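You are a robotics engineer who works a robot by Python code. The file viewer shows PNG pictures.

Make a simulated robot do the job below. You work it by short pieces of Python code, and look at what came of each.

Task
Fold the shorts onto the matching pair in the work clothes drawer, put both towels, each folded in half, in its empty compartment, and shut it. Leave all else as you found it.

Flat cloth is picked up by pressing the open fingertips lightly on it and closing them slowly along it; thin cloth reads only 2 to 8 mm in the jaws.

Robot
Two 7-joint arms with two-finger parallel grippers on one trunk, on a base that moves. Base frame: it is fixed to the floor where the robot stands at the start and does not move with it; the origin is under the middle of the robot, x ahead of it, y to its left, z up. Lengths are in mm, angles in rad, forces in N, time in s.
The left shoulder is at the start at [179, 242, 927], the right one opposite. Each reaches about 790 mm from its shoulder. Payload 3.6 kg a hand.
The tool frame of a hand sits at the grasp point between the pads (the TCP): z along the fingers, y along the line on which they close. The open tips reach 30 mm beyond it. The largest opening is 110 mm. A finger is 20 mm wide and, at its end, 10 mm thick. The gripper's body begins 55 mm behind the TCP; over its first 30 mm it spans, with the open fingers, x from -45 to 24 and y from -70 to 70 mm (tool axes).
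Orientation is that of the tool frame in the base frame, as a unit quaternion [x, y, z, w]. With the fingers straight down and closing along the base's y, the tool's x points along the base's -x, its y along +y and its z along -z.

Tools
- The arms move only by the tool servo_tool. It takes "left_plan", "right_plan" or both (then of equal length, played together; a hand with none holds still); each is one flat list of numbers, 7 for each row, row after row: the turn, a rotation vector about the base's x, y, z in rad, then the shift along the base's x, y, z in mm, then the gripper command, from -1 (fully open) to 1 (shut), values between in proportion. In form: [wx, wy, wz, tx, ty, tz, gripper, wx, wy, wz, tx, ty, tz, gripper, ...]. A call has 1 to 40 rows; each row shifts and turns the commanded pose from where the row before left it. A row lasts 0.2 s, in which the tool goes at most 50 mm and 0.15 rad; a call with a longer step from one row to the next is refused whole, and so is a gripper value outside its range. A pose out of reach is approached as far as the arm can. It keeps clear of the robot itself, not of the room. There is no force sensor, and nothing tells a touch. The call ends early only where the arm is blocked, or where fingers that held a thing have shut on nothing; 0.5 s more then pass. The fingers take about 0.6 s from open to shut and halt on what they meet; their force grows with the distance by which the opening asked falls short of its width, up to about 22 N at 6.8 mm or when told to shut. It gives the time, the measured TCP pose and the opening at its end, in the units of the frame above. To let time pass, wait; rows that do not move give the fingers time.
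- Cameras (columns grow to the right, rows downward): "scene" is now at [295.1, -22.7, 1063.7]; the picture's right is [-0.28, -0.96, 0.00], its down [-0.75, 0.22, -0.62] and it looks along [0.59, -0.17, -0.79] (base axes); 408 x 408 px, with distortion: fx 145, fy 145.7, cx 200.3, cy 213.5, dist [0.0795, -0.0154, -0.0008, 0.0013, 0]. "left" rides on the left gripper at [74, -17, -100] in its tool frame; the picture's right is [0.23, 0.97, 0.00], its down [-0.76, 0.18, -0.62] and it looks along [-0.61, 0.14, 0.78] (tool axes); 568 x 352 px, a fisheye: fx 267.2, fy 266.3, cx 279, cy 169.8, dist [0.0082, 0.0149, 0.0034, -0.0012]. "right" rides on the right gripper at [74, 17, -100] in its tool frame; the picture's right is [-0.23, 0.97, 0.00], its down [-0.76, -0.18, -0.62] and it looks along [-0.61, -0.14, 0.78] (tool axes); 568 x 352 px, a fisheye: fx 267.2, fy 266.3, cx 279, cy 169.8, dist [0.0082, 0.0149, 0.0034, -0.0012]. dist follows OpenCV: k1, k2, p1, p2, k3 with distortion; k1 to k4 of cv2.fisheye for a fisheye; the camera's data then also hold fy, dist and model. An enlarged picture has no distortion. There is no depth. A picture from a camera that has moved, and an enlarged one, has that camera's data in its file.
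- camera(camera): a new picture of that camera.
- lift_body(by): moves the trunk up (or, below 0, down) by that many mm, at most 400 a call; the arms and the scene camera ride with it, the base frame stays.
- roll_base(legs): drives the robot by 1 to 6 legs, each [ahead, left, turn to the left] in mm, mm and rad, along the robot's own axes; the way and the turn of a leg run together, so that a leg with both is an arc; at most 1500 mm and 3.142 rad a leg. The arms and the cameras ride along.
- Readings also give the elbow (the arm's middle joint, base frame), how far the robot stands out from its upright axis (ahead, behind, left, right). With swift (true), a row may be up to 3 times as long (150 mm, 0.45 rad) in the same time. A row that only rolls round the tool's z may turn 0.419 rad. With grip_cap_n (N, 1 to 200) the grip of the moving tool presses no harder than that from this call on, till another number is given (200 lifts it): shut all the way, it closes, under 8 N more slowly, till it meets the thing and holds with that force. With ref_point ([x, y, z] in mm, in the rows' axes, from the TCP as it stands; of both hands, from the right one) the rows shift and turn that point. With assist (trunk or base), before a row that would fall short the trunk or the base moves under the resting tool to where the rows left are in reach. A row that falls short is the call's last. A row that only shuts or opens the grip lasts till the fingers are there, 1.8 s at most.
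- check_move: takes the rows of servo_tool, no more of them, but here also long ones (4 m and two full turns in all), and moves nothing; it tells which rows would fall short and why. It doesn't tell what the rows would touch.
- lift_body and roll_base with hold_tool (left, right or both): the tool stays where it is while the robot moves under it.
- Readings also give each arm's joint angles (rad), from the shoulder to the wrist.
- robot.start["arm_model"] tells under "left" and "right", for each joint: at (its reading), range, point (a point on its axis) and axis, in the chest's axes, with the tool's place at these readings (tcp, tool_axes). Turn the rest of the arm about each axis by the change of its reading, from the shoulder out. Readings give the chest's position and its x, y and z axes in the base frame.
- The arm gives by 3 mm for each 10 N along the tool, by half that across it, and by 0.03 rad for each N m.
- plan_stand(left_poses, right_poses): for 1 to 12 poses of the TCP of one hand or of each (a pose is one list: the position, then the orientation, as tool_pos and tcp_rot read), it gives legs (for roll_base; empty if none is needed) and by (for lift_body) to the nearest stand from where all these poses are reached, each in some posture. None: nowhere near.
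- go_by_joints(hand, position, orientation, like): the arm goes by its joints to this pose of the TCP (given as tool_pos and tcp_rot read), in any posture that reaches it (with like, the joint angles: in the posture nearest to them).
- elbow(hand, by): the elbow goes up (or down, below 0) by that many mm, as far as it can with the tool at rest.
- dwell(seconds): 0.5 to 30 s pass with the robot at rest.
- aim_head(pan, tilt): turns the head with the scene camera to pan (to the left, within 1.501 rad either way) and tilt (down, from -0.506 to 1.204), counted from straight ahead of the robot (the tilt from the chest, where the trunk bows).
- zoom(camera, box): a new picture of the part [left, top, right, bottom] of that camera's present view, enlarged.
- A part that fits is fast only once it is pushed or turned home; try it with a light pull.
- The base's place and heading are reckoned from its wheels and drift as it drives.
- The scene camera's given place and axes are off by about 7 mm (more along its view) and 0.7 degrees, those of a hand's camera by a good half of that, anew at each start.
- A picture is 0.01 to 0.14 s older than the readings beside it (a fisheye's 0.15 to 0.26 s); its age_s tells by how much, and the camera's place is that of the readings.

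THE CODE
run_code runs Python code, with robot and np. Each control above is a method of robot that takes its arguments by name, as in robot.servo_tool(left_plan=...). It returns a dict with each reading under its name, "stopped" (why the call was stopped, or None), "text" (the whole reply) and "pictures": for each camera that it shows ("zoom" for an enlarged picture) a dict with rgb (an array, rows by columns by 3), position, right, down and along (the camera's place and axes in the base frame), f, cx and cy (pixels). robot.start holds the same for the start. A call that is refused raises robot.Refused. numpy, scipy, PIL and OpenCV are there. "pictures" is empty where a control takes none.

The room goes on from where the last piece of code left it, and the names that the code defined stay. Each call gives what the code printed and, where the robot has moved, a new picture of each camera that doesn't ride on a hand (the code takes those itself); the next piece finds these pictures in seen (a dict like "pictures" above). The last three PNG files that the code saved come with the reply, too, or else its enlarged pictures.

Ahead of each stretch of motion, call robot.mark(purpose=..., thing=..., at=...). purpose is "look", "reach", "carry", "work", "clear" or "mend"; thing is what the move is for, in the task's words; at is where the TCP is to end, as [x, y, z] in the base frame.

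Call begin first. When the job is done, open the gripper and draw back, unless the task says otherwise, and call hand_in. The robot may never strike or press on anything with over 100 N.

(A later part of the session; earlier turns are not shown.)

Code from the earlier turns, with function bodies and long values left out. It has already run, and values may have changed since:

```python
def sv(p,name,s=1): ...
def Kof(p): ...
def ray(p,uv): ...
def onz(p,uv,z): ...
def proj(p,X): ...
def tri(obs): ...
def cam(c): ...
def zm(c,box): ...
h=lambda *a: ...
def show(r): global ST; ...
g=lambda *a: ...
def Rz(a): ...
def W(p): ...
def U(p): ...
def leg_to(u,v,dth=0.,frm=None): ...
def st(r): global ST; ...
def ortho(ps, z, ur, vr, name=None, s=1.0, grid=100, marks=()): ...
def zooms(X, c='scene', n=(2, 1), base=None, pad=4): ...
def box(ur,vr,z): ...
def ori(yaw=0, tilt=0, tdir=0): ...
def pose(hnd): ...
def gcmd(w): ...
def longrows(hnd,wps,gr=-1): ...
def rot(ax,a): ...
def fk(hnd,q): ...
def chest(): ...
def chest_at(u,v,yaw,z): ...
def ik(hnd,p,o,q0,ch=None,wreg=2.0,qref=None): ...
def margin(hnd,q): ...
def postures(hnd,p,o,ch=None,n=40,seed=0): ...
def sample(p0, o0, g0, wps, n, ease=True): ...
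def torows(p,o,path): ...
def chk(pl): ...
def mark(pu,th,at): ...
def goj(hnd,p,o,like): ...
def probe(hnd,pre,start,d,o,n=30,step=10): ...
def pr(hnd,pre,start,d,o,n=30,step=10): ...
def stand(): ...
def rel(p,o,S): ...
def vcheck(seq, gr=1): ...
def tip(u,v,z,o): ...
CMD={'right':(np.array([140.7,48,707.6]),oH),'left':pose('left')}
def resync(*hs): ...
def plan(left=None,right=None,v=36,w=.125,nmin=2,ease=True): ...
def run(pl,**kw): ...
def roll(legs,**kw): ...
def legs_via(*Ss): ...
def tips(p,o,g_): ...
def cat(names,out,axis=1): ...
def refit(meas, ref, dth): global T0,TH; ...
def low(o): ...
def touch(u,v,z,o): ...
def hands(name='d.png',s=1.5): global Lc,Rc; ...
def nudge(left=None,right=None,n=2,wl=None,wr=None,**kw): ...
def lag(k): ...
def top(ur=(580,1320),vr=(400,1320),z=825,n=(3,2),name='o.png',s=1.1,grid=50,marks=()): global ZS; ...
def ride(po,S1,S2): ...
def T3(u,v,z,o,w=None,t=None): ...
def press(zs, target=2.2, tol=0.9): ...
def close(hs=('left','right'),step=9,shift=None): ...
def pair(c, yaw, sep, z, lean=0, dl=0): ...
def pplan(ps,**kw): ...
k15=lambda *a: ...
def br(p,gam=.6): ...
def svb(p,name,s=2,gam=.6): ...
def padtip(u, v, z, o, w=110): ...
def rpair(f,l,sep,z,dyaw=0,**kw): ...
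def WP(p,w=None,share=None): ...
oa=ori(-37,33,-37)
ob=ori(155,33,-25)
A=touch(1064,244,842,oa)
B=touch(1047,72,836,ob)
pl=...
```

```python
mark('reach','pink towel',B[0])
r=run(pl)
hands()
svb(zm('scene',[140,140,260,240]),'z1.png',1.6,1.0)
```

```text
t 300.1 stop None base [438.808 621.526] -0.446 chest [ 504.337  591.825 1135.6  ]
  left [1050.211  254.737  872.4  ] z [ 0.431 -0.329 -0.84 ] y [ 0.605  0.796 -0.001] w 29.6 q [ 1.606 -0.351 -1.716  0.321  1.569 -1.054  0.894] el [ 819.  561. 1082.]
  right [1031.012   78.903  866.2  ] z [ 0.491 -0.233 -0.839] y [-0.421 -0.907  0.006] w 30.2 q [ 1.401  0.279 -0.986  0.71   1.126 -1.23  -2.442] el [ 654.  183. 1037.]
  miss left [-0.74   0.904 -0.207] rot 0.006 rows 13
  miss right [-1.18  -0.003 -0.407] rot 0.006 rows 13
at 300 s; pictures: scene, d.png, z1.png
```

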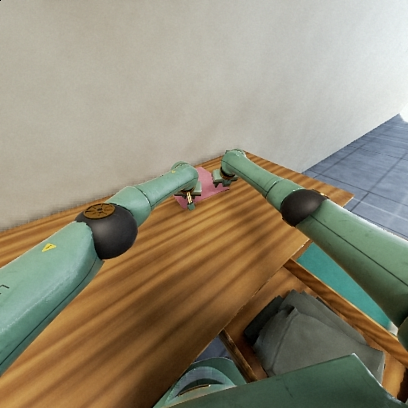

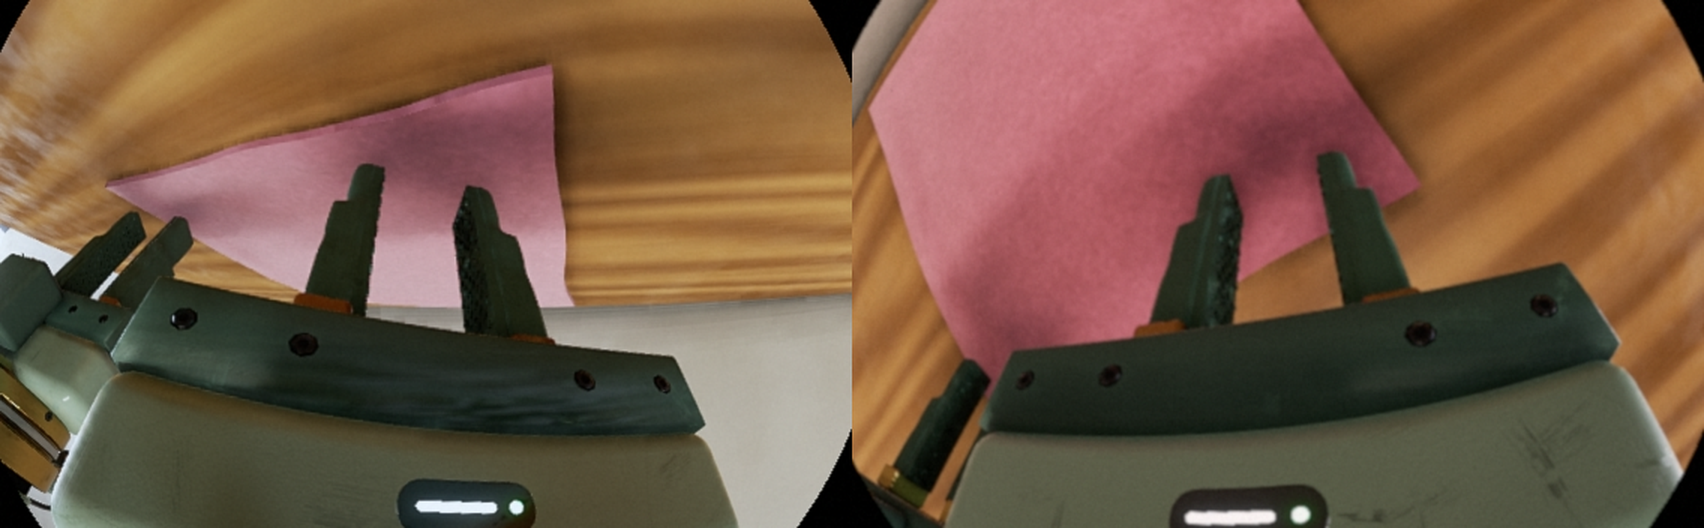

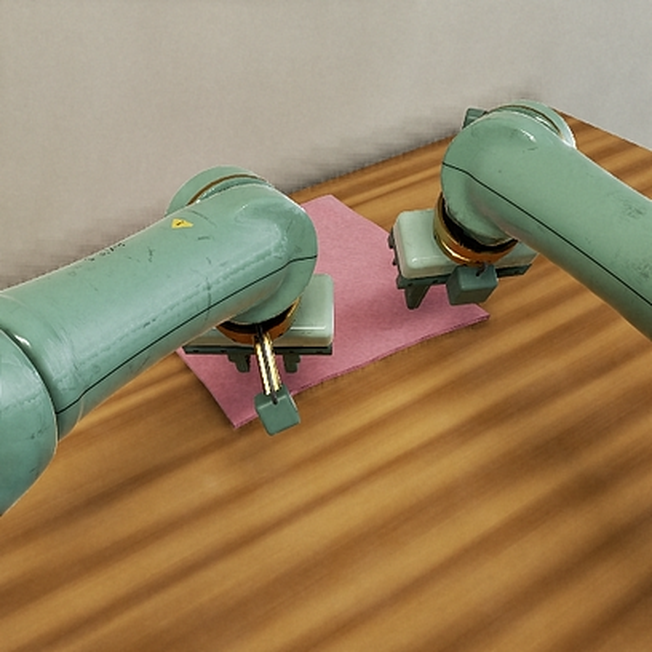

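```python
print('NL',onz(Lc,k15(551,66),826),'NR',onz(Lc,k15(106,184),826),onz(Rc,k15(1419-852,187),820),'FL',onz(Rc,k15(870-852,105),820))
print(tri([(Lc,k15(106,184)),(Rc,k15(1419-852,187))]))
print('edge L',onz(Lc,[k15(400,112),k15(330,127),k15(250,142)],826))
print('edge R',onz(Rc,[k15(1325-852,238),k15(1245-852,278)],820))
```

```text
NL [[1127.203   93.866  826.   ]] NR [[1067.162 -173.196  826.   ]] [[1064.523 -181.087  820.   ]] FL [[1396.192   25.951  820.   ]]
(array([1066.364, -179.959,  824.158]), [1.2762576452853276, 1.2762576452855539])
edge L [[1125.405   39.683  826.   ]
 [1118.89    10.303  826.   ]
 [1106.343  -29.733  826.   ]]
edge R [[1077.71  -136.377  820.   ]
 [1089.884  -99.181  820.   ]]
at 300 s; pictures: none, as the robot has not moved
```

```python
zb=lambda p,uv,z:np.array([U(x) for x in onz(p,uv,z)])
print('NL',zb(Lc,k15(551,66),826),'NR',zb(Lc,k15(106,184),826),zb(Rc,k15(1419-852,187),820),'FL',zb(Rc,k15(870-852,105),820))
print('edge L',zb(Lc,[k15(400,112),k15(330,127),k15(250,142)],826))
print('edge R',zb(Rc,[k15(1325-852,238),k15(1245-852,278)],820))
for k in('left','right'):
    p,o=pose(k);print(k,[np.round(p+o.apply([x,y,30]),1) for x in((10,) if k=='left' else (-10,)) for y in(-20,20)])
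```

```text
NL [[1029.952  300.954  826.   ]] NR [[1015.685   27.598  826.   ]] [[1014.411   19.375  820.   ]] FL [[1306.532  279.249  820.   ]]
edge L [[1037.293  247.24   826.   ]
 [1035.812  217.183  826.   ]
 [1030.178  175.607  826.   ]]
edge R [[1019.89    65.666  820.   ]
 [1025.634  104.38   820.   ]]
left [array([1044.3,  234. ,  841.8]), array([1068.6,  265.9,  841.7])]
right [array([1046.5,   93.5,  835.5]), array([1029.7,   57.3,  835.7])]
at 300 s; pictures: none, as the robot has not moved
```

```python
A=touch(1070,244,824.5,oa);B=touch(1052,72,819,ob)
pl=plan(left=[A+(30,None)],right=[B+(30,None)],v=8,nmin=3)
print(chk(pl))
mark('work','pink towel',B[0])
r=run(pl)
print({k:lag(k) for k in('left','right')})
hands()
```

```text
(3, 'left hand would fall short: row 2 (row 2: joint 2 at its end (1 is at the shoulder); short by 7.0 mm and 0.0 rad; the last pose is in reach with the trunk moved by -150.0 mm; with assist the robot looks for a place from which the rows are in reach)')
t 301.4 stop None base [438.906 621.543] -0.446 chest [ 504.19   591.496 1135.6  ]
  left [1051.754  255.203  866.7  ] z [ 0.434 -0.326 -0.84 ] y [ 0.6  0.8 -0. ] w 29.6 q [ 1.583 -0.403 -1.7    0.202  1.576 -1.026  0.819] el [ 805.  551. 1077.]
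  right [1035.022   79.181  855.2  ] z [ 0.496 -0.227 -0.838] y [-0.42  -0.907 -0.003] w 30.2 q [ 1.403  0.246 -0.986  0.635  1.119 -1.175 -2.489] el [ 660.  191. 1036.]
  miss left [-5.197  1.37  11.593] rot 0.003 rows 3
  miss right [-2.169  0.276  5.593] rot 0.004 rows 3
{'left': array([-5.197,  1.37 , 11.593]), 'right': array([-2.169,  0.276,  5.593])}
at 301 s; pictures: scene, d.png
```

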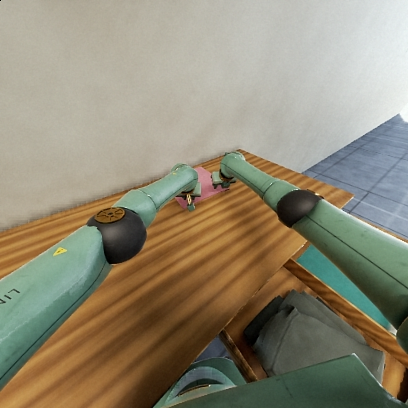

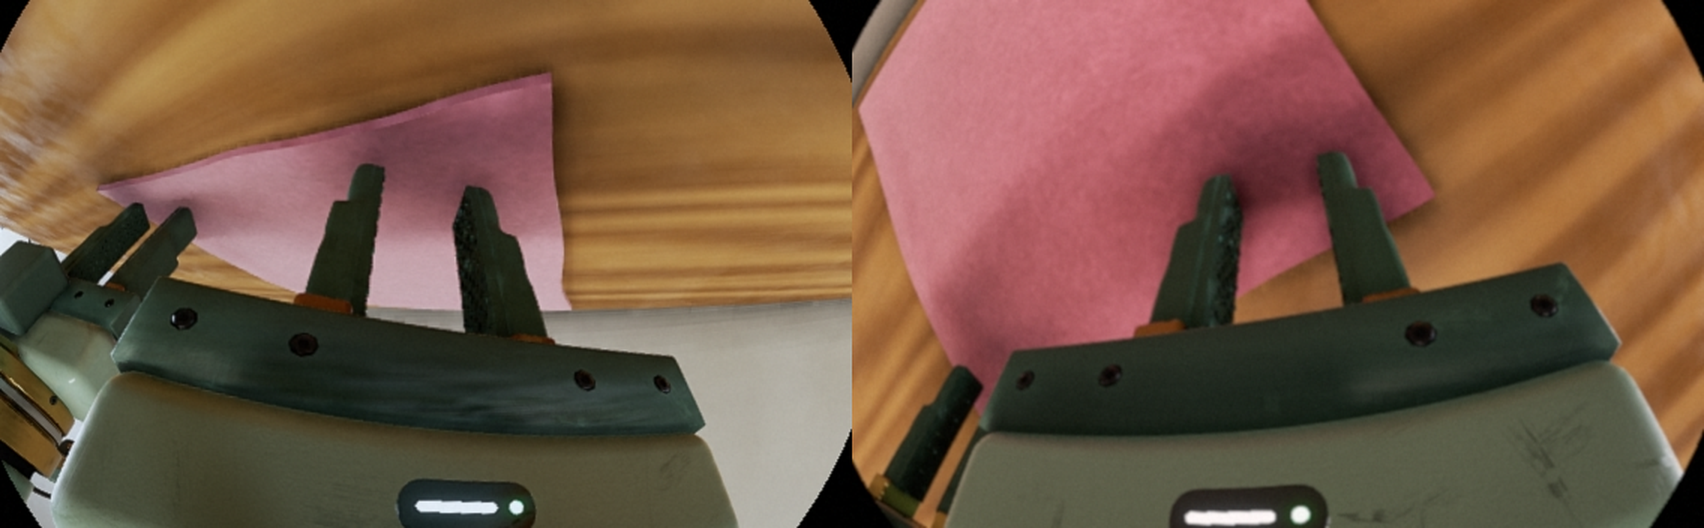

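```python
resync()
oa=ori(-39,39,-39)
A=touch(1069,250,824.5,oa);B=touch(1052,72,819,ob)
pl=plan(left=[A+(30,None)],right=[B+(30,None)],v=8,w=.05,nmin=3)
n,t=chk(pl);print(n,t)
if 'every row' in t:
    r=run(pl)
    print({k:lag(k) for k in('left','right')})
    hands()
```

```text
3 every row is in reach
t 302.5 stop None base [438.808 621.526] -0.448 chest [ 503.779  591.527 1134.8  ]
  left [1053.558  260.685  856.5  ] z [ 0.491 -0.404 -0.772] y [ 0.632  0.775 -0.003] w 29.6 q [ 1.606 -0.18  -1.808  0.665  1.344 -0.932  1.141] el [ 857.  598. 1075.]
  right [1036.895   79.501  850.1  ] z [ 0.493 -0.232 -0.838] y [-0.42  -0.908  0.004] w 30.2 q [ 1.41   0.222 -0.99   0.585  1.112 -1.15  -2.513] el [ 665.  197. 1037.]
  miss left [-0.77  -1.197  2.392] rot 0.01 rows 3
  miss right [-0.296  0.595  0.493] rot 0.005 rows 3
{'left': array([-0.77 , -1.197,  2.392]), 'right': array([-0.296,  0.595,  0.493])}
at 303 s; pictures: scene, d.png
```

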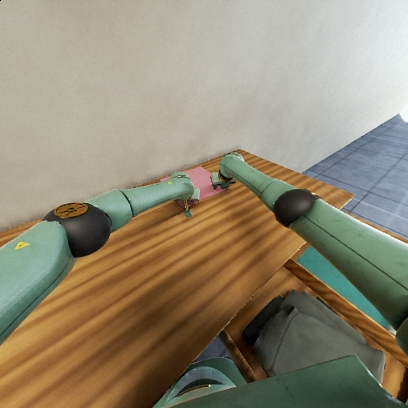

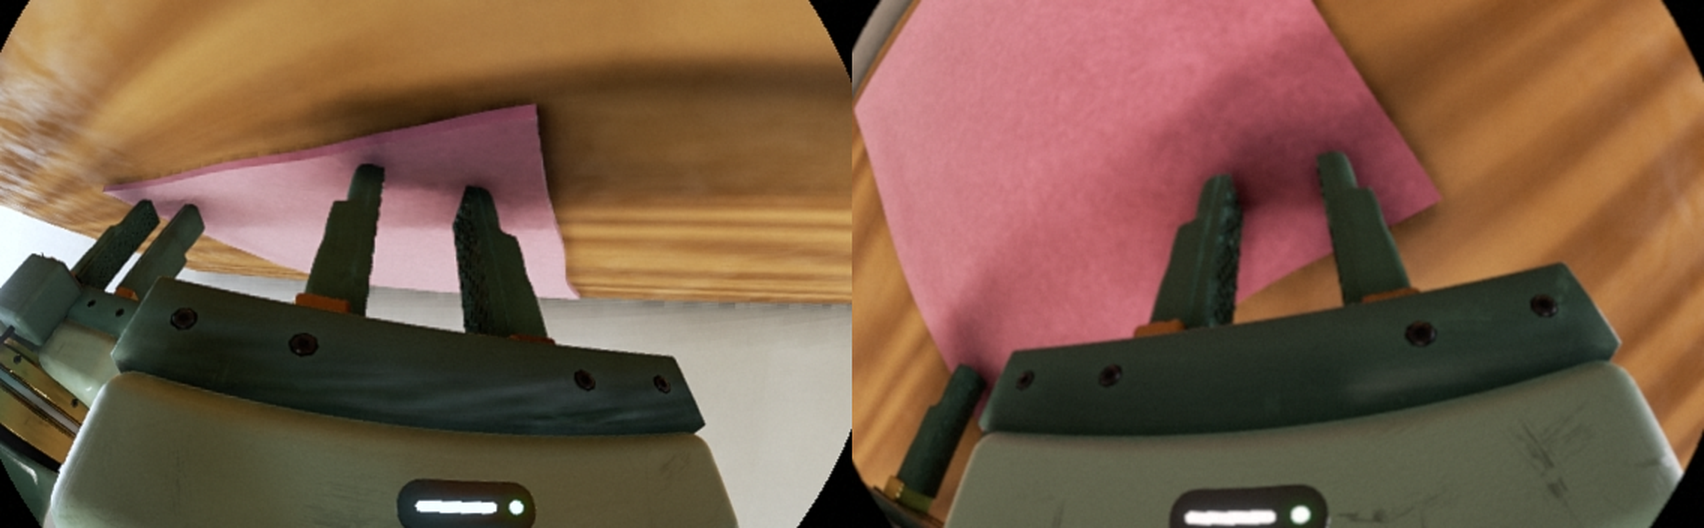

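```python
S=stand()
for c in [(890,265),(860,285),(840,300)]:
    a,b=pair(c,3,232,820,dl=6);a2,b2=pair(c,3,232,1000,dl=6)
    am=tip(c[0]-60,c[1]+110,850,ori(-65,18,-39));bm=tip(c[0]-60,c[1]-100,850,ori(122,16,-25))
    print(c,vcheck([(S,am,bm),(S,a,b),(S,a2,b2)])[:300])
mark('work','pink towel',CMD['right'][0]+[-290,120,0])
press(['right'],target=2.4,tol=.9)
d=np.array([-56,22,0.])
pl=plan(left=[(CMD['left'][0]+d,None,30)],right=[(CMD['right'][0]+d,None,30)],v=16)
n,t=chk(pl);print(n,t)
if 'every row' in t:
    r=run(pl);hands()
```

```text
(890, 265) every row is in reach
(860, 285) every row is in reach
(840, 300) every row is in reach
t 303.0 stop None base [438.808 621.526] -0.446 chest [ 503.63   591.806 1134.8  ]
  left [1053.606  260.997  856.7  ] z [ 0.49  -0.403 -0.773] y [ 0.63   0.776 -0.004] w 29.6 q [ 1.606 -0.178 -1.808  0.665  1.344 -0.93   1.14 ] el [ 857.  599. 1075.]
  right [1037.306   79.469  849.1  ] z [ 0.493 -0.232 -0.838] y [-0.42  -0.908  0.004] w 30.2 q [ 1.412  0.218 -0.988  0.576  1.11  -1.143 -2.52 ] el [ 666.  198. 1037.]
  miss right [0.115 0.564 1.4  ] rot 0.005 rows 1
t 303.5 stop None base [438.808 621.526] -0.446 chest [ 503.399  591.969 1134.9  ]
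  left [1053.623  260.899  856.5  ] z [ 0.491 -0.404 -0.772] y [ 0.632  0.775 -0.003] w 29.6 q [ 1.604 -0.182 -1.806  0.66   1.346 -0.929  1.136] el [ 857.  598. 1074.]
  right [1037.174   79.65   848.9  ] z [ 0.493 -0.232 -0.838] y [-0.42  -0.908  0.004] w 30.2 q [ 1.41   0.218 -0.988  0.574  1.108 -1.141 -2.522] el [ 666.  198. 1037.]
  miss right [-0.017  0.744  2.2  ] rot 0.005 rows 1
{'right': array([-0.017,  0.744,  2.2  ])}
4 every row is in reach
t 304.9 stop None base [438.906 621.543] -0.446 chest [ 503.909  591.955 1134.8  ]
  left [998.691 283.785 857.1  ] z [ 0.497 -0.402 -0.769] y [0.63  0.777 0.001] w 29.6 q [ 1.66  -0.026 -1.855  1.134  1.192 -1.1    1.56 ] el [ 888.  637. 1088.]
  right [982.112 102.108 849.   ] z [ 0.498 -0.23  -0.836] y [-0.418 -0.908  0.001] w 30.2 q [ 1.241  0.475 -0.99   1.168  1.1   -1.365 -2.183] el [598. 145. 999.]
  miss left [ 0.363 -0.096  2.992] rot 0.013 rows 4
  miss right [0.921 1.203 2.3  ] rot 0.007 rows 4
at 305 s; pictures: scene, d.png
```

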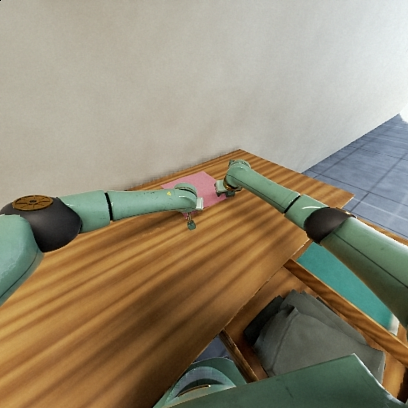

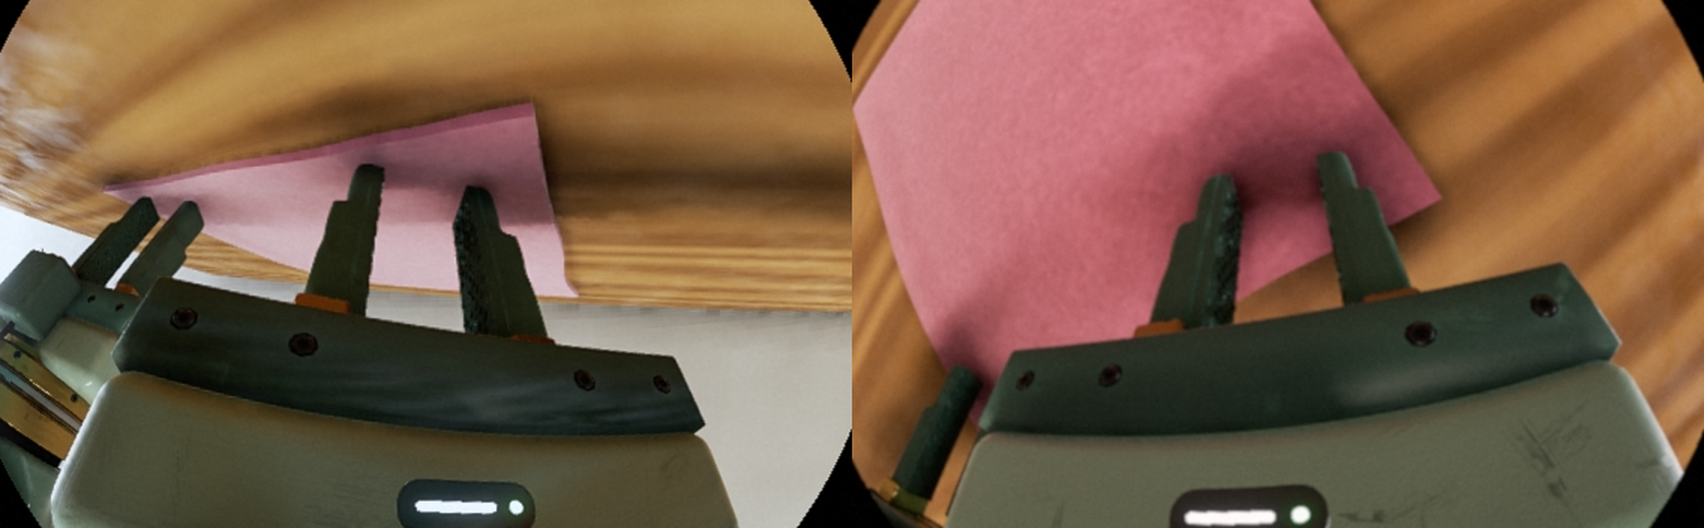

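```python
d=np.array([-229,95,0.])
pl=plan(left=[(CMD['left'][0]+d+[0,0,.5],None,30)],right=[(CMD['right'][0]+d,None,30)],v=26)
n,t=chk(pl);print(n,t)
if 'every row' in t:
    mark('work','pink towel',CMD['right'][0]+d)
    r=run(pl);hands()
    top(ur=(650,1100),vr=(50,500),z=824,n=(1,1),name='a.png',s=1.8)
```

```text
10 every row is in reach
t 307.2 stop None base [438.906 621.543] -0.446 chest [ 503.892  592.053 1135.3  ]
  left [770.007 378.47  856.2  ] z [ 0.491 -0.404 -0.772] y [ 0.632  0.775 -0.003] w 29.6 q [ 1.719 -0.058 -1.972  2.005  1.25  -1.798  2.574] el [ 886.  628. 1105.]
  right [753.679 195.923 850.6  ] z [ 0.501 -0.231 -0.834] y [-0.422 -0.907 -0.001] w 30.2 q [ 0.855  1.044 -1.007  2.306  1.061 -1.662 -1.506] el [ 416.   81. 1000.]
  miss left [ 0.68  -0.411  1.592] rot 0.01 rows 10
  miss right [1.487 0.018 3.9  ] rot 0.008 rows 10
at 307 s; pictures: scene, d.png, a.png
```

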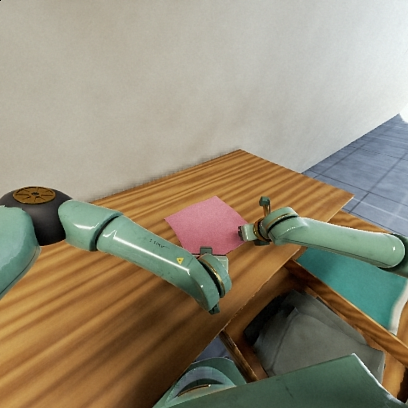

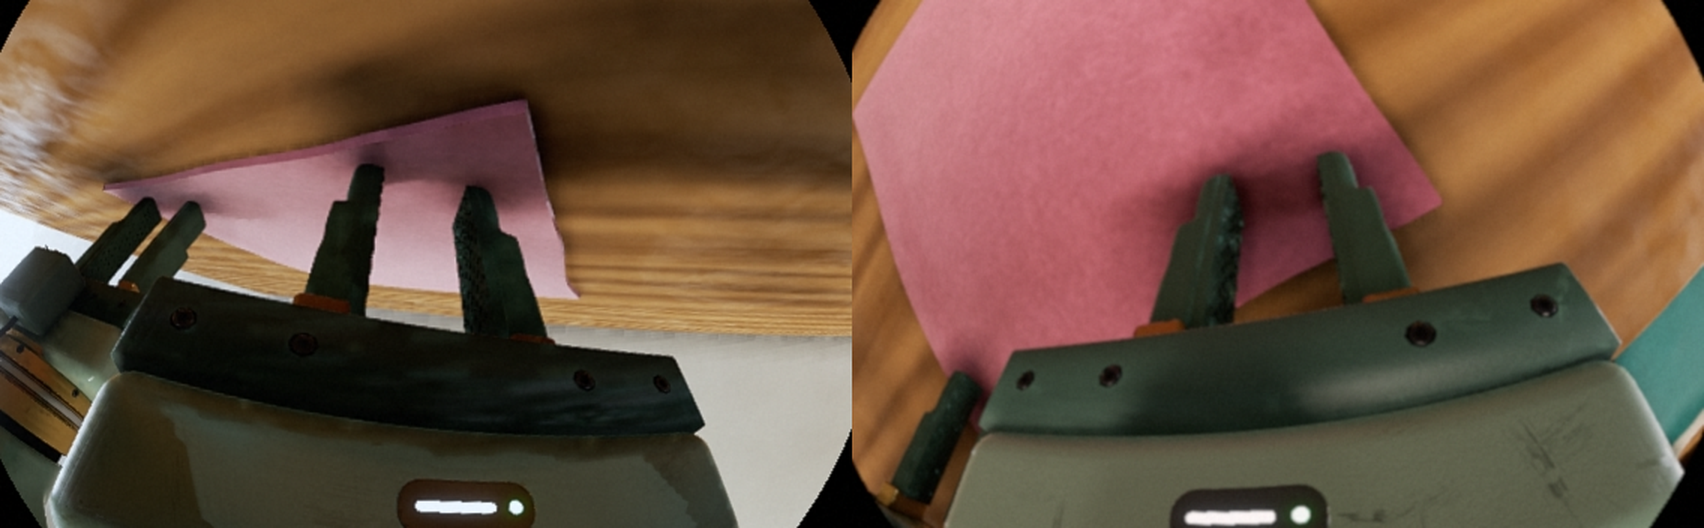

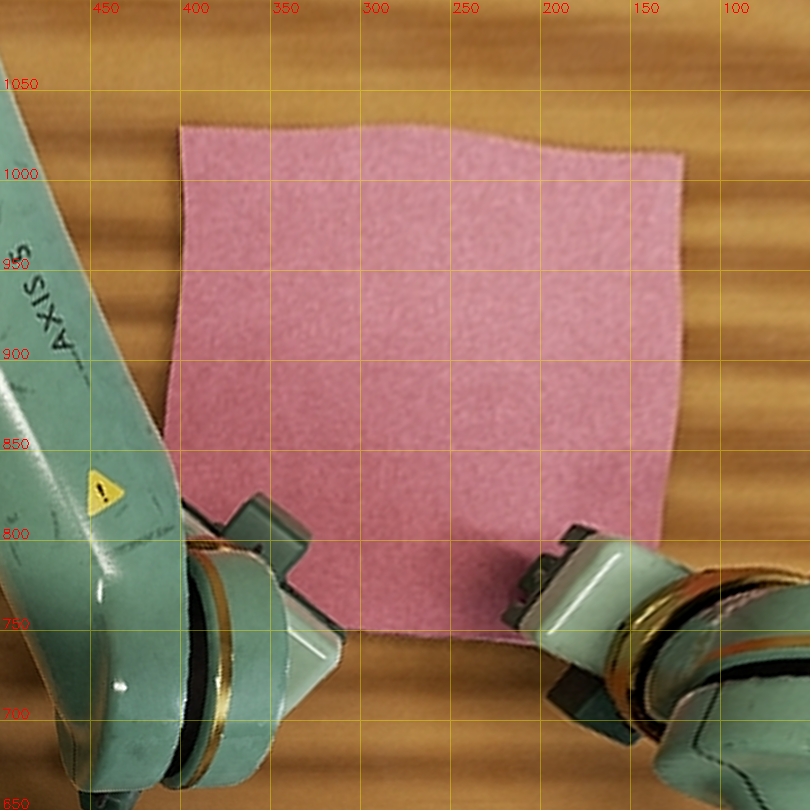

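```python
a,b=pair((880,264),-3.2,238,835,dl=6)
pL,oL_=CMD['left'];pR,oR_=CMD['right']
pl=plan(left=[(pL+[3,0,20],None,32,1.3),tip(835,376,862,ori(-68,19,-39))+(52,None),a+(70,None)],
        right=[(pR+[3,0,20],None,32,1.3),tip(820,165,856,ori(120,16,-25))+(52,None),b+(70,None)],v=30,w=.125)
n,t=chk(pl);print(n,t)
for i in range(0,n): print(np.round(pl[1]['left'][i][0]),np.round(pl[1]['right'][i][0]))
if 'every row' in t:
    mark('reach','pink towel',b[0])
    r=run(pl);hands()
    top(ur=(650,1100),vr=(50,500),z=824,n=(1,1),name='a.png',s=1.8)
```

```text
12 every row is in reach
[770. 379. 863.] [753. 196. 855.]
[773. 379. 875.] [756. 196. 868.]
[780. 379. 881.] [763. 193. 874.]
[791. 380. 885.] [775. 187. 879.]
[804. 381. 888.] [789. 180. 882.]
[818. 382. 890.] [803. 173. 884.]
[831. 382. 890.] [816. 167. 885.]
[843. 382. 889.] [829. 162. 883.]
[856. 383. 885.] [842. 156. 880.]
[869. 383. 880.] [856. 151. 874.]
[881. 383. 874.] [868. 147. 868.]
[887. 383. 871.] [873. 145. 865.]
t 310.0 stop None base [438.808 621.526] -0.446 chest [ 504.272  591.611 1135.2  ]
  left [886.767 382.06  871.4  ] z [-0.007  0.001 -1.   ] y [ 0.998 -0.059 -0.007] w 68.4 q [ 1.698  0.093 -1.702  1.384  2.053 -1.709  0.632] el [ 907.  668. 1106.]
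  right [874.231 145.177 865.4  ] z [-0.006 -0.    -1.   ] y [-0.998  0.056  0.006] w 68.4 q [ 1.344  0.569 -1.08   1.302  1.883 -2.112 -0.618] el [ 588.  122. 1030.]
  miss left [ 0.124 -0.754  0.4  ] rot 0.008 rows 12
  miss right [ 0.874 -0.009  0.4  ] rot 0.006 rows 12
at 310 s; pictures: scene, d.png, a.png
```

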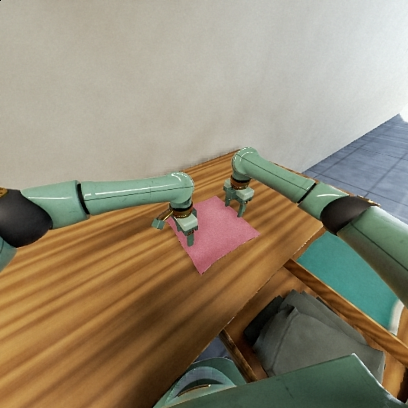

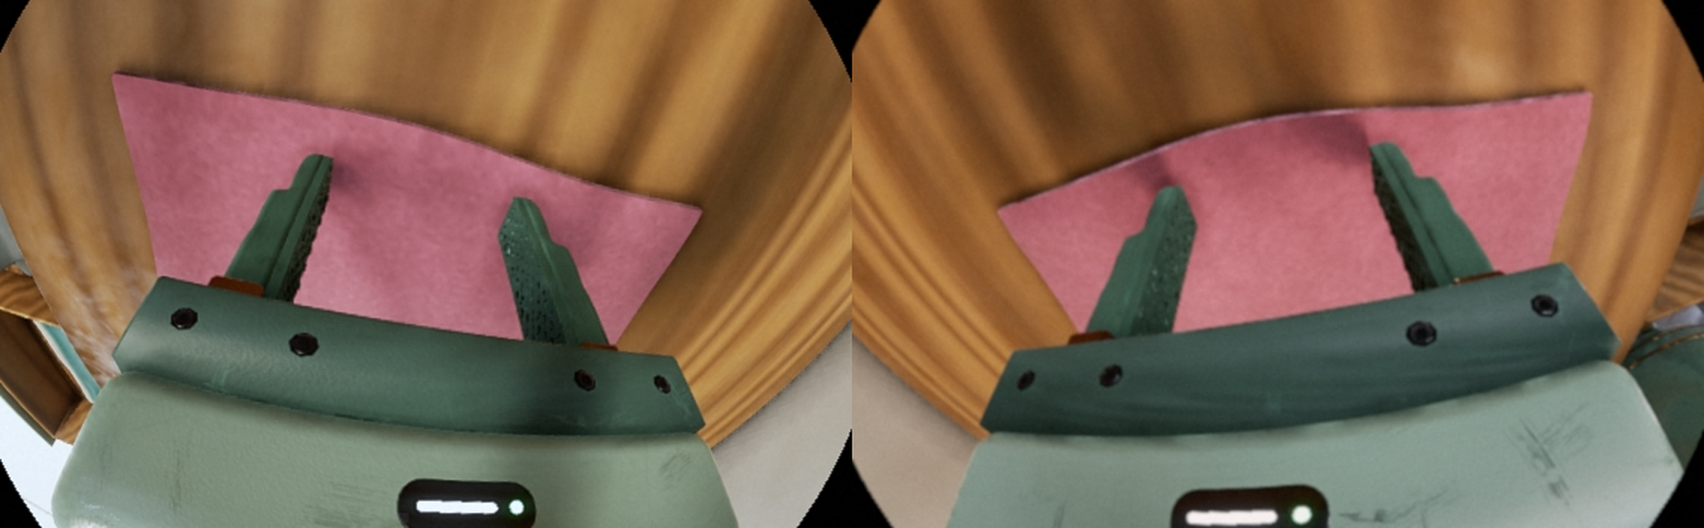

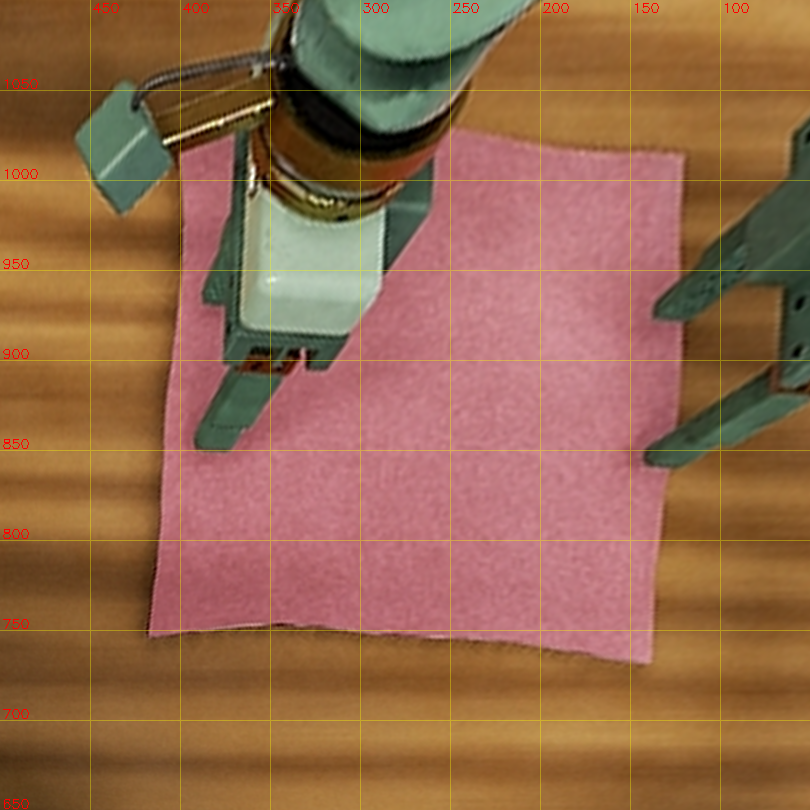

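```python
cl=zb(Lc,[k15(113,75),k15(702,211)],826);cr=zb(Rc,[k15(1591-852,93),k15(998-852,210)],820)
print(cl,cl.mean(0),np.linalg.norm(cl[0]-cl[1]));print(cr,cr.mean(0),np.linalg.norm(cr[0]-cr[1]))
print('edge L',zb(Lc,[k15(330,106),k15(425,128),k15(520,160)],826))
print('edge R',zb(Rc,[k15(1380-852,108),k15(1280-852,117),k15(1170-852,145)],820))
print(pose('left')[0],pose('right')[0])
```

```text
[[ 749.801  416.115  826.   ]
 [1026.972  395.533  826.   ]] [888.387 405.824 826.   ] 277.9339010841377
[[ 723.724  137.308  820.   ]
 [1007.211  119.108  820.   ]] [865.468 128.208 820.   ] 284.0707124308046
edge L [[848.161 407.621 826.   ]
 [884.839 404.146 826.   ]
 [924.591 398.257 826.   ]]
edge R [[825.109 127.973 820.   ]
 [863.192 122.016 820.   ]
 [907.936 120.048 820.   ]]
[886.767 382.06  871.4  ] [874.231 145.177 865.4  ]
at 310 s; pictures: none, as the robot has not moved
```

```python
oa=ori(-94.5);ob=ori(85.5)
A=tip(888,383,824.5,oa);B=tip(866.5,144,817,ob)
pl=plan(left=[A+(70,None)],right=[B+(70,None)],v=9,nmin=3)
n,t=chk(pl);print(n,t)
if 'every row' in t:
    mark('reach','pink towel',B[0])
    r=run(pl)
    press(['left','right'],target=2.3,tol=.9)
    hands()
```

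```text
3 every row is in reach
t 311.0 stop None base [438.906 621.543] -0.446 chest [ 503.431  592.38  1135.5  ]
  left [888.344 382.329 857.9  ] z [ 0.    -0.003 -1.   ] y [ 0.997 -0.079  0.   ] w 68.4 q [ 1.667  0.091 -1.705  1.367  2.011 -1.688  0.595] el [ 906.  667. 1096.]
  right [867.774 144.379 849.8  ] z [-0.001  0.001 -1.   ] y [-0.997  0.073  0.002] w 68.1 q [ 1.304  0.583 -1.075  1.316  1.841 -2.068 -0.628] el [ 581.  122. 1021.]
  miss left [ 0.344 -0.671  3.4  ] rot 0.003 rows 3
  miss right [1.274 0.379 2.8  ] rot 0.005 rows 3
t 311.4 stop None base [438.906 621.543] -0.446 chest [ 503.661  592.217 1135.2  ]
  left [888.361 382.231 858.3  ] z [ 0.    -0.003 -1.   ] y [ 0.997 -0.079  0.   ] w 68.4 q [ 1.669  0.091 -1.705  1.368  2.012 -1.689  0.597] el [ 906.  667. 1096.]
  right [867.889 144.298 849.7  ] z [-0.001  0.001 -1.   ] y [-0.997  0.073  0.002] w 68.1 q [ 1.306  0.583 -1.075  1.316  1.843 -2.07  -0.628] el [ 581.  122. 1021.]
  miss left [ 0.361 -0.769  2.7  ] rot 0.003 rows 1
{'left': array([ 0.361, -0.769,  2.7  ]), 'right': array([1.389, 0.298, 2.7  ])}
at 311 s; pictures: scene, d.png
```

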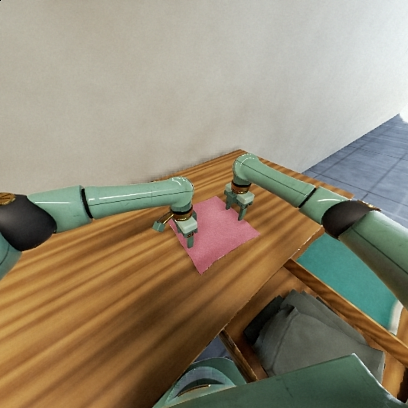

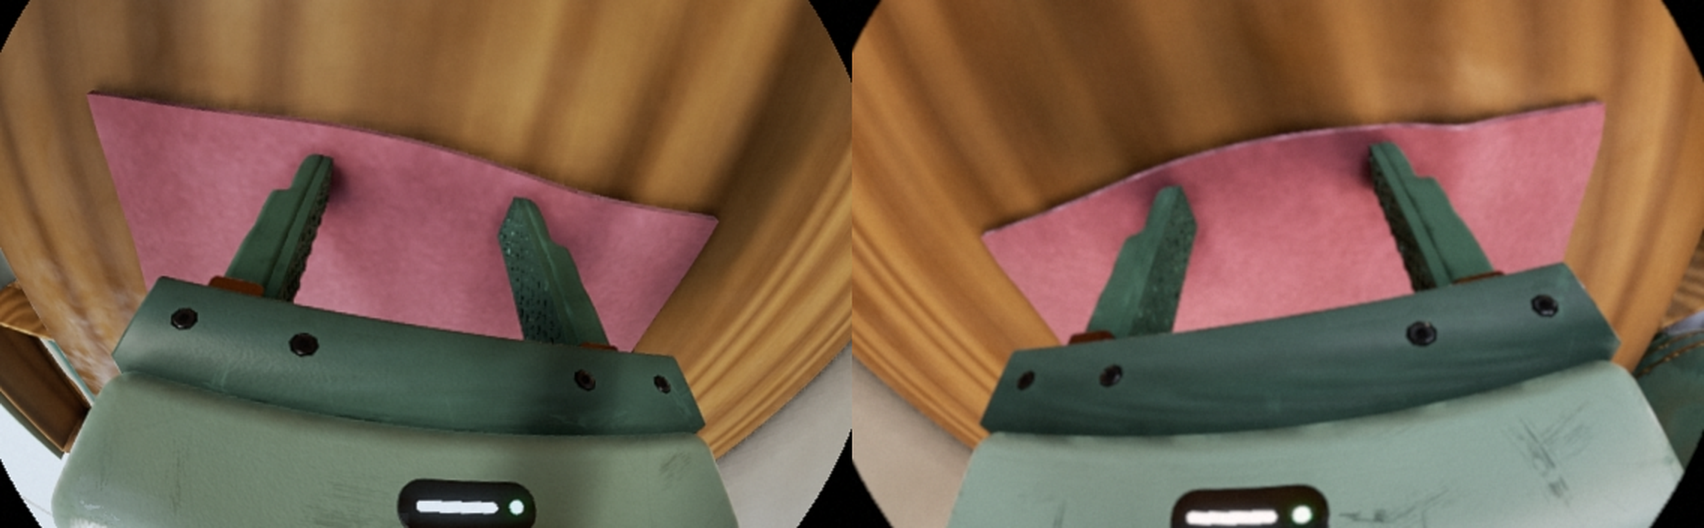

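```python
mark('work','pink towel',CMD['right'][0])
r=close()
hands()
svb(zm('scene',[150,170,280,290]),'z1.png',1.6,1.0)
```

```text
t 319.4 stop None base [438.906 621.543] -0.446 chest [ 503.464  592.183 1135.2  ]
  left [887.969 381.555 858.4  ] z [ 0.    -0.006 -1.   ] y [ 0.997 -0.082  0.001] w 10.1 q [ 1.669  0.089 -1.703  1.368  2.011 -1.688  0.595] el [ 906.  667. 1096.]
  right [867.625 144.658 850.3  ] z [ 0.004  0.004 -1.   ] y [-0.997  0.075 -0.004] w 8.4 q [ 1.304  0.586 -1.073  1.323  1.843 -2.065 -0.627] el [ 580.  121. 1021.]
{'left': array([-0.031, -1.445,  2.8  ]), 'right': array([1.125, 0.658, 3.3  ])}
at 319 s; pictures: scene, d.png, z1.png
```

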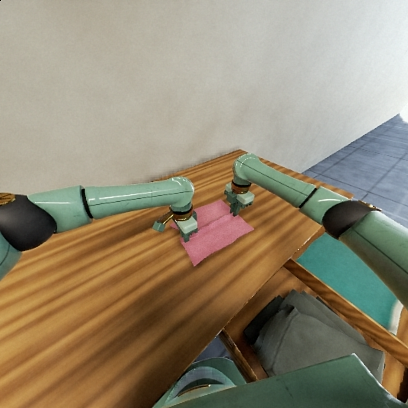

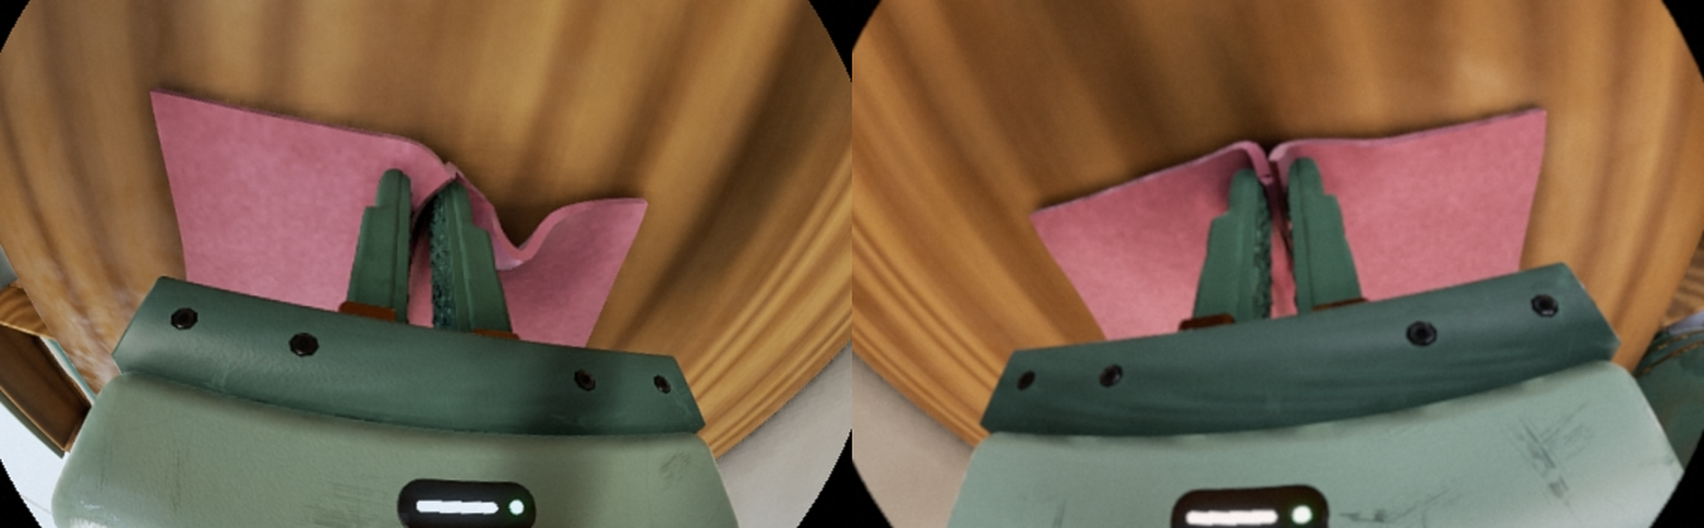

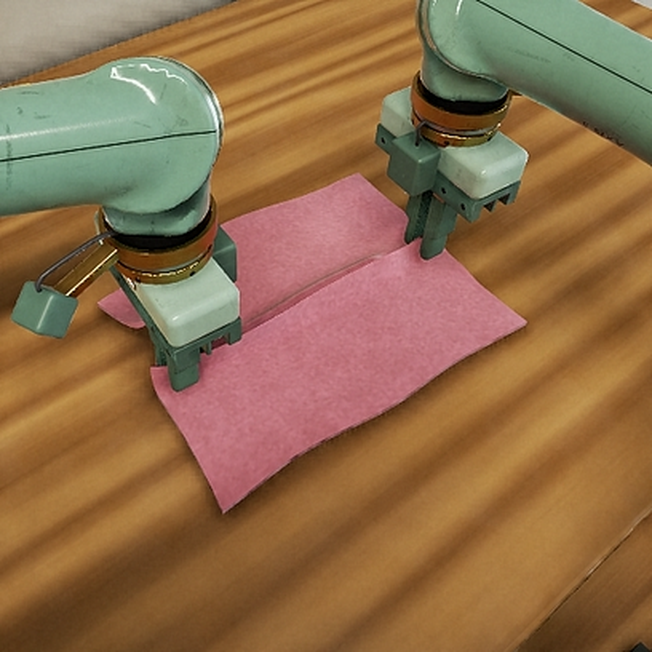

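```python
a0=[(CMD['left'][0]+[0,0,70],CMD['left'][1]),(CMD['right'][0]+[0,0,70],CMD['right'][1])]
a1=pair((878,268),-7,238,965,dl=8)
pl=pplan([a0,a1],v=22)
n,t=chk(pl);print(n,t)
if 'every row' in t:
    mark('work','pink towel',a1[1][0])
    r=run(pl)
    hands()
    svb(zm('scene',[140,140,280,280]),'z1.png',1.6,1.0)
```

```text
7 every row is in reach
t 321.4 stop None base [438.808 621.526] -0.446 chest [ 504.289  591.512 1135.1  ]
  left [ 892.754  385.618 1003.8  ] z [ 0.003 -0.003 -1.   ] y [ 0.993 -0.12   0.003] w 9.9 q [ 1.955  0.115 -1.621  1.396  2.372 -1.915  0.648] el [ 906.  675. 1188.]
  right [864.613 149.825 994.4  ] z [-0.004  0.007 -1.   ] y [-0.993  0.12   0.005] w 8.4 q [ 1.653  0.634 -1.199  1.384  2.297 -2.347 -0.309] el [ 589.  104. 1111.]
  miss left [ 0.251 -0.495  0.8  ] rot 0.004 rows 7
  miss right [ 1.115 -0.062 -0.6  ] rot 0.008 rows 7
at 322 s; pictures: scene, d.png, z1.png
```

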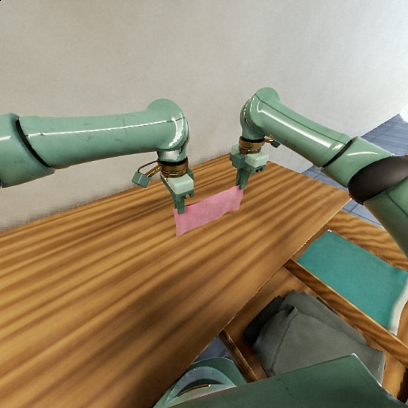

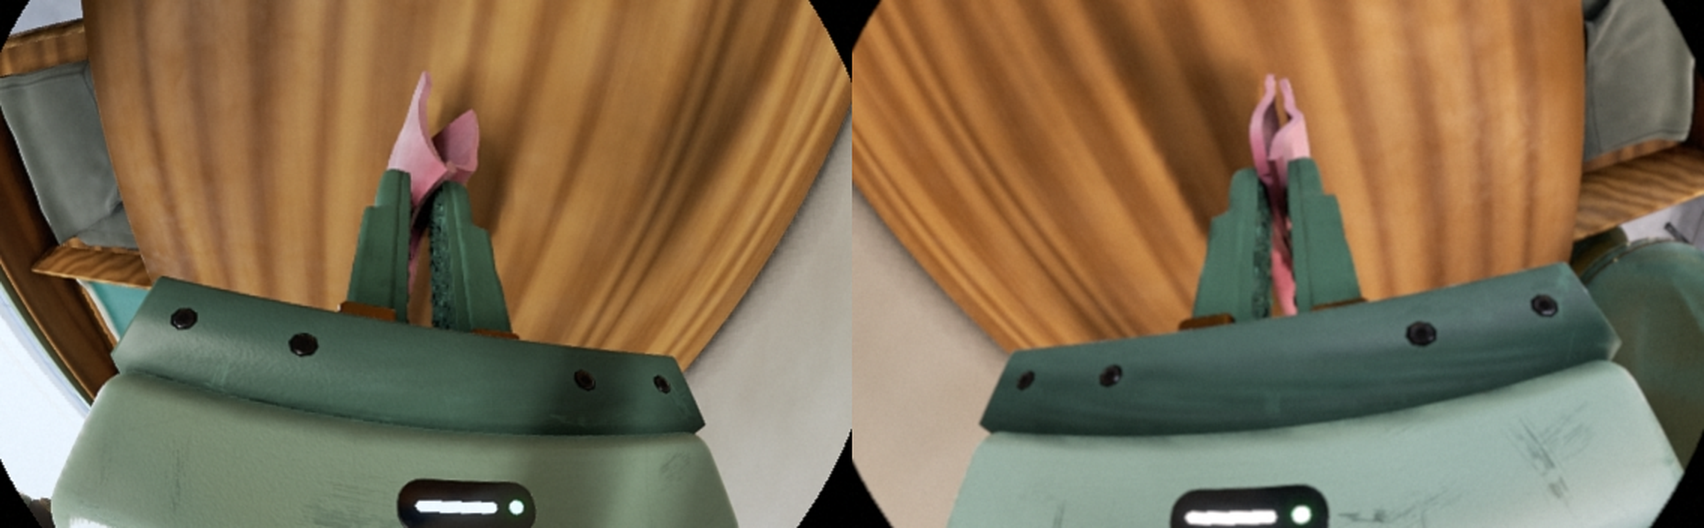

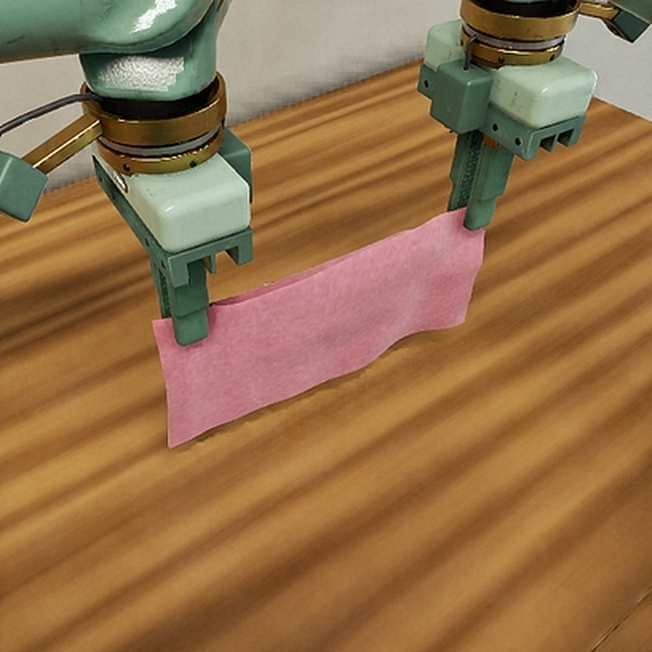

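```python
zl=zm('left',[235,30,345,170]);svb(zl,'z1.png',1.5,.8)
zr=zm('right',[230,30,340,170]);svb(zr,'z2.png',1.5,.8)
zs=zm('scene',[165,180,255,245]);svb(zs,'a.png',1.8,.9)
```

```text
at 324 s; pictures: z1.png, z2.png, a.png
```

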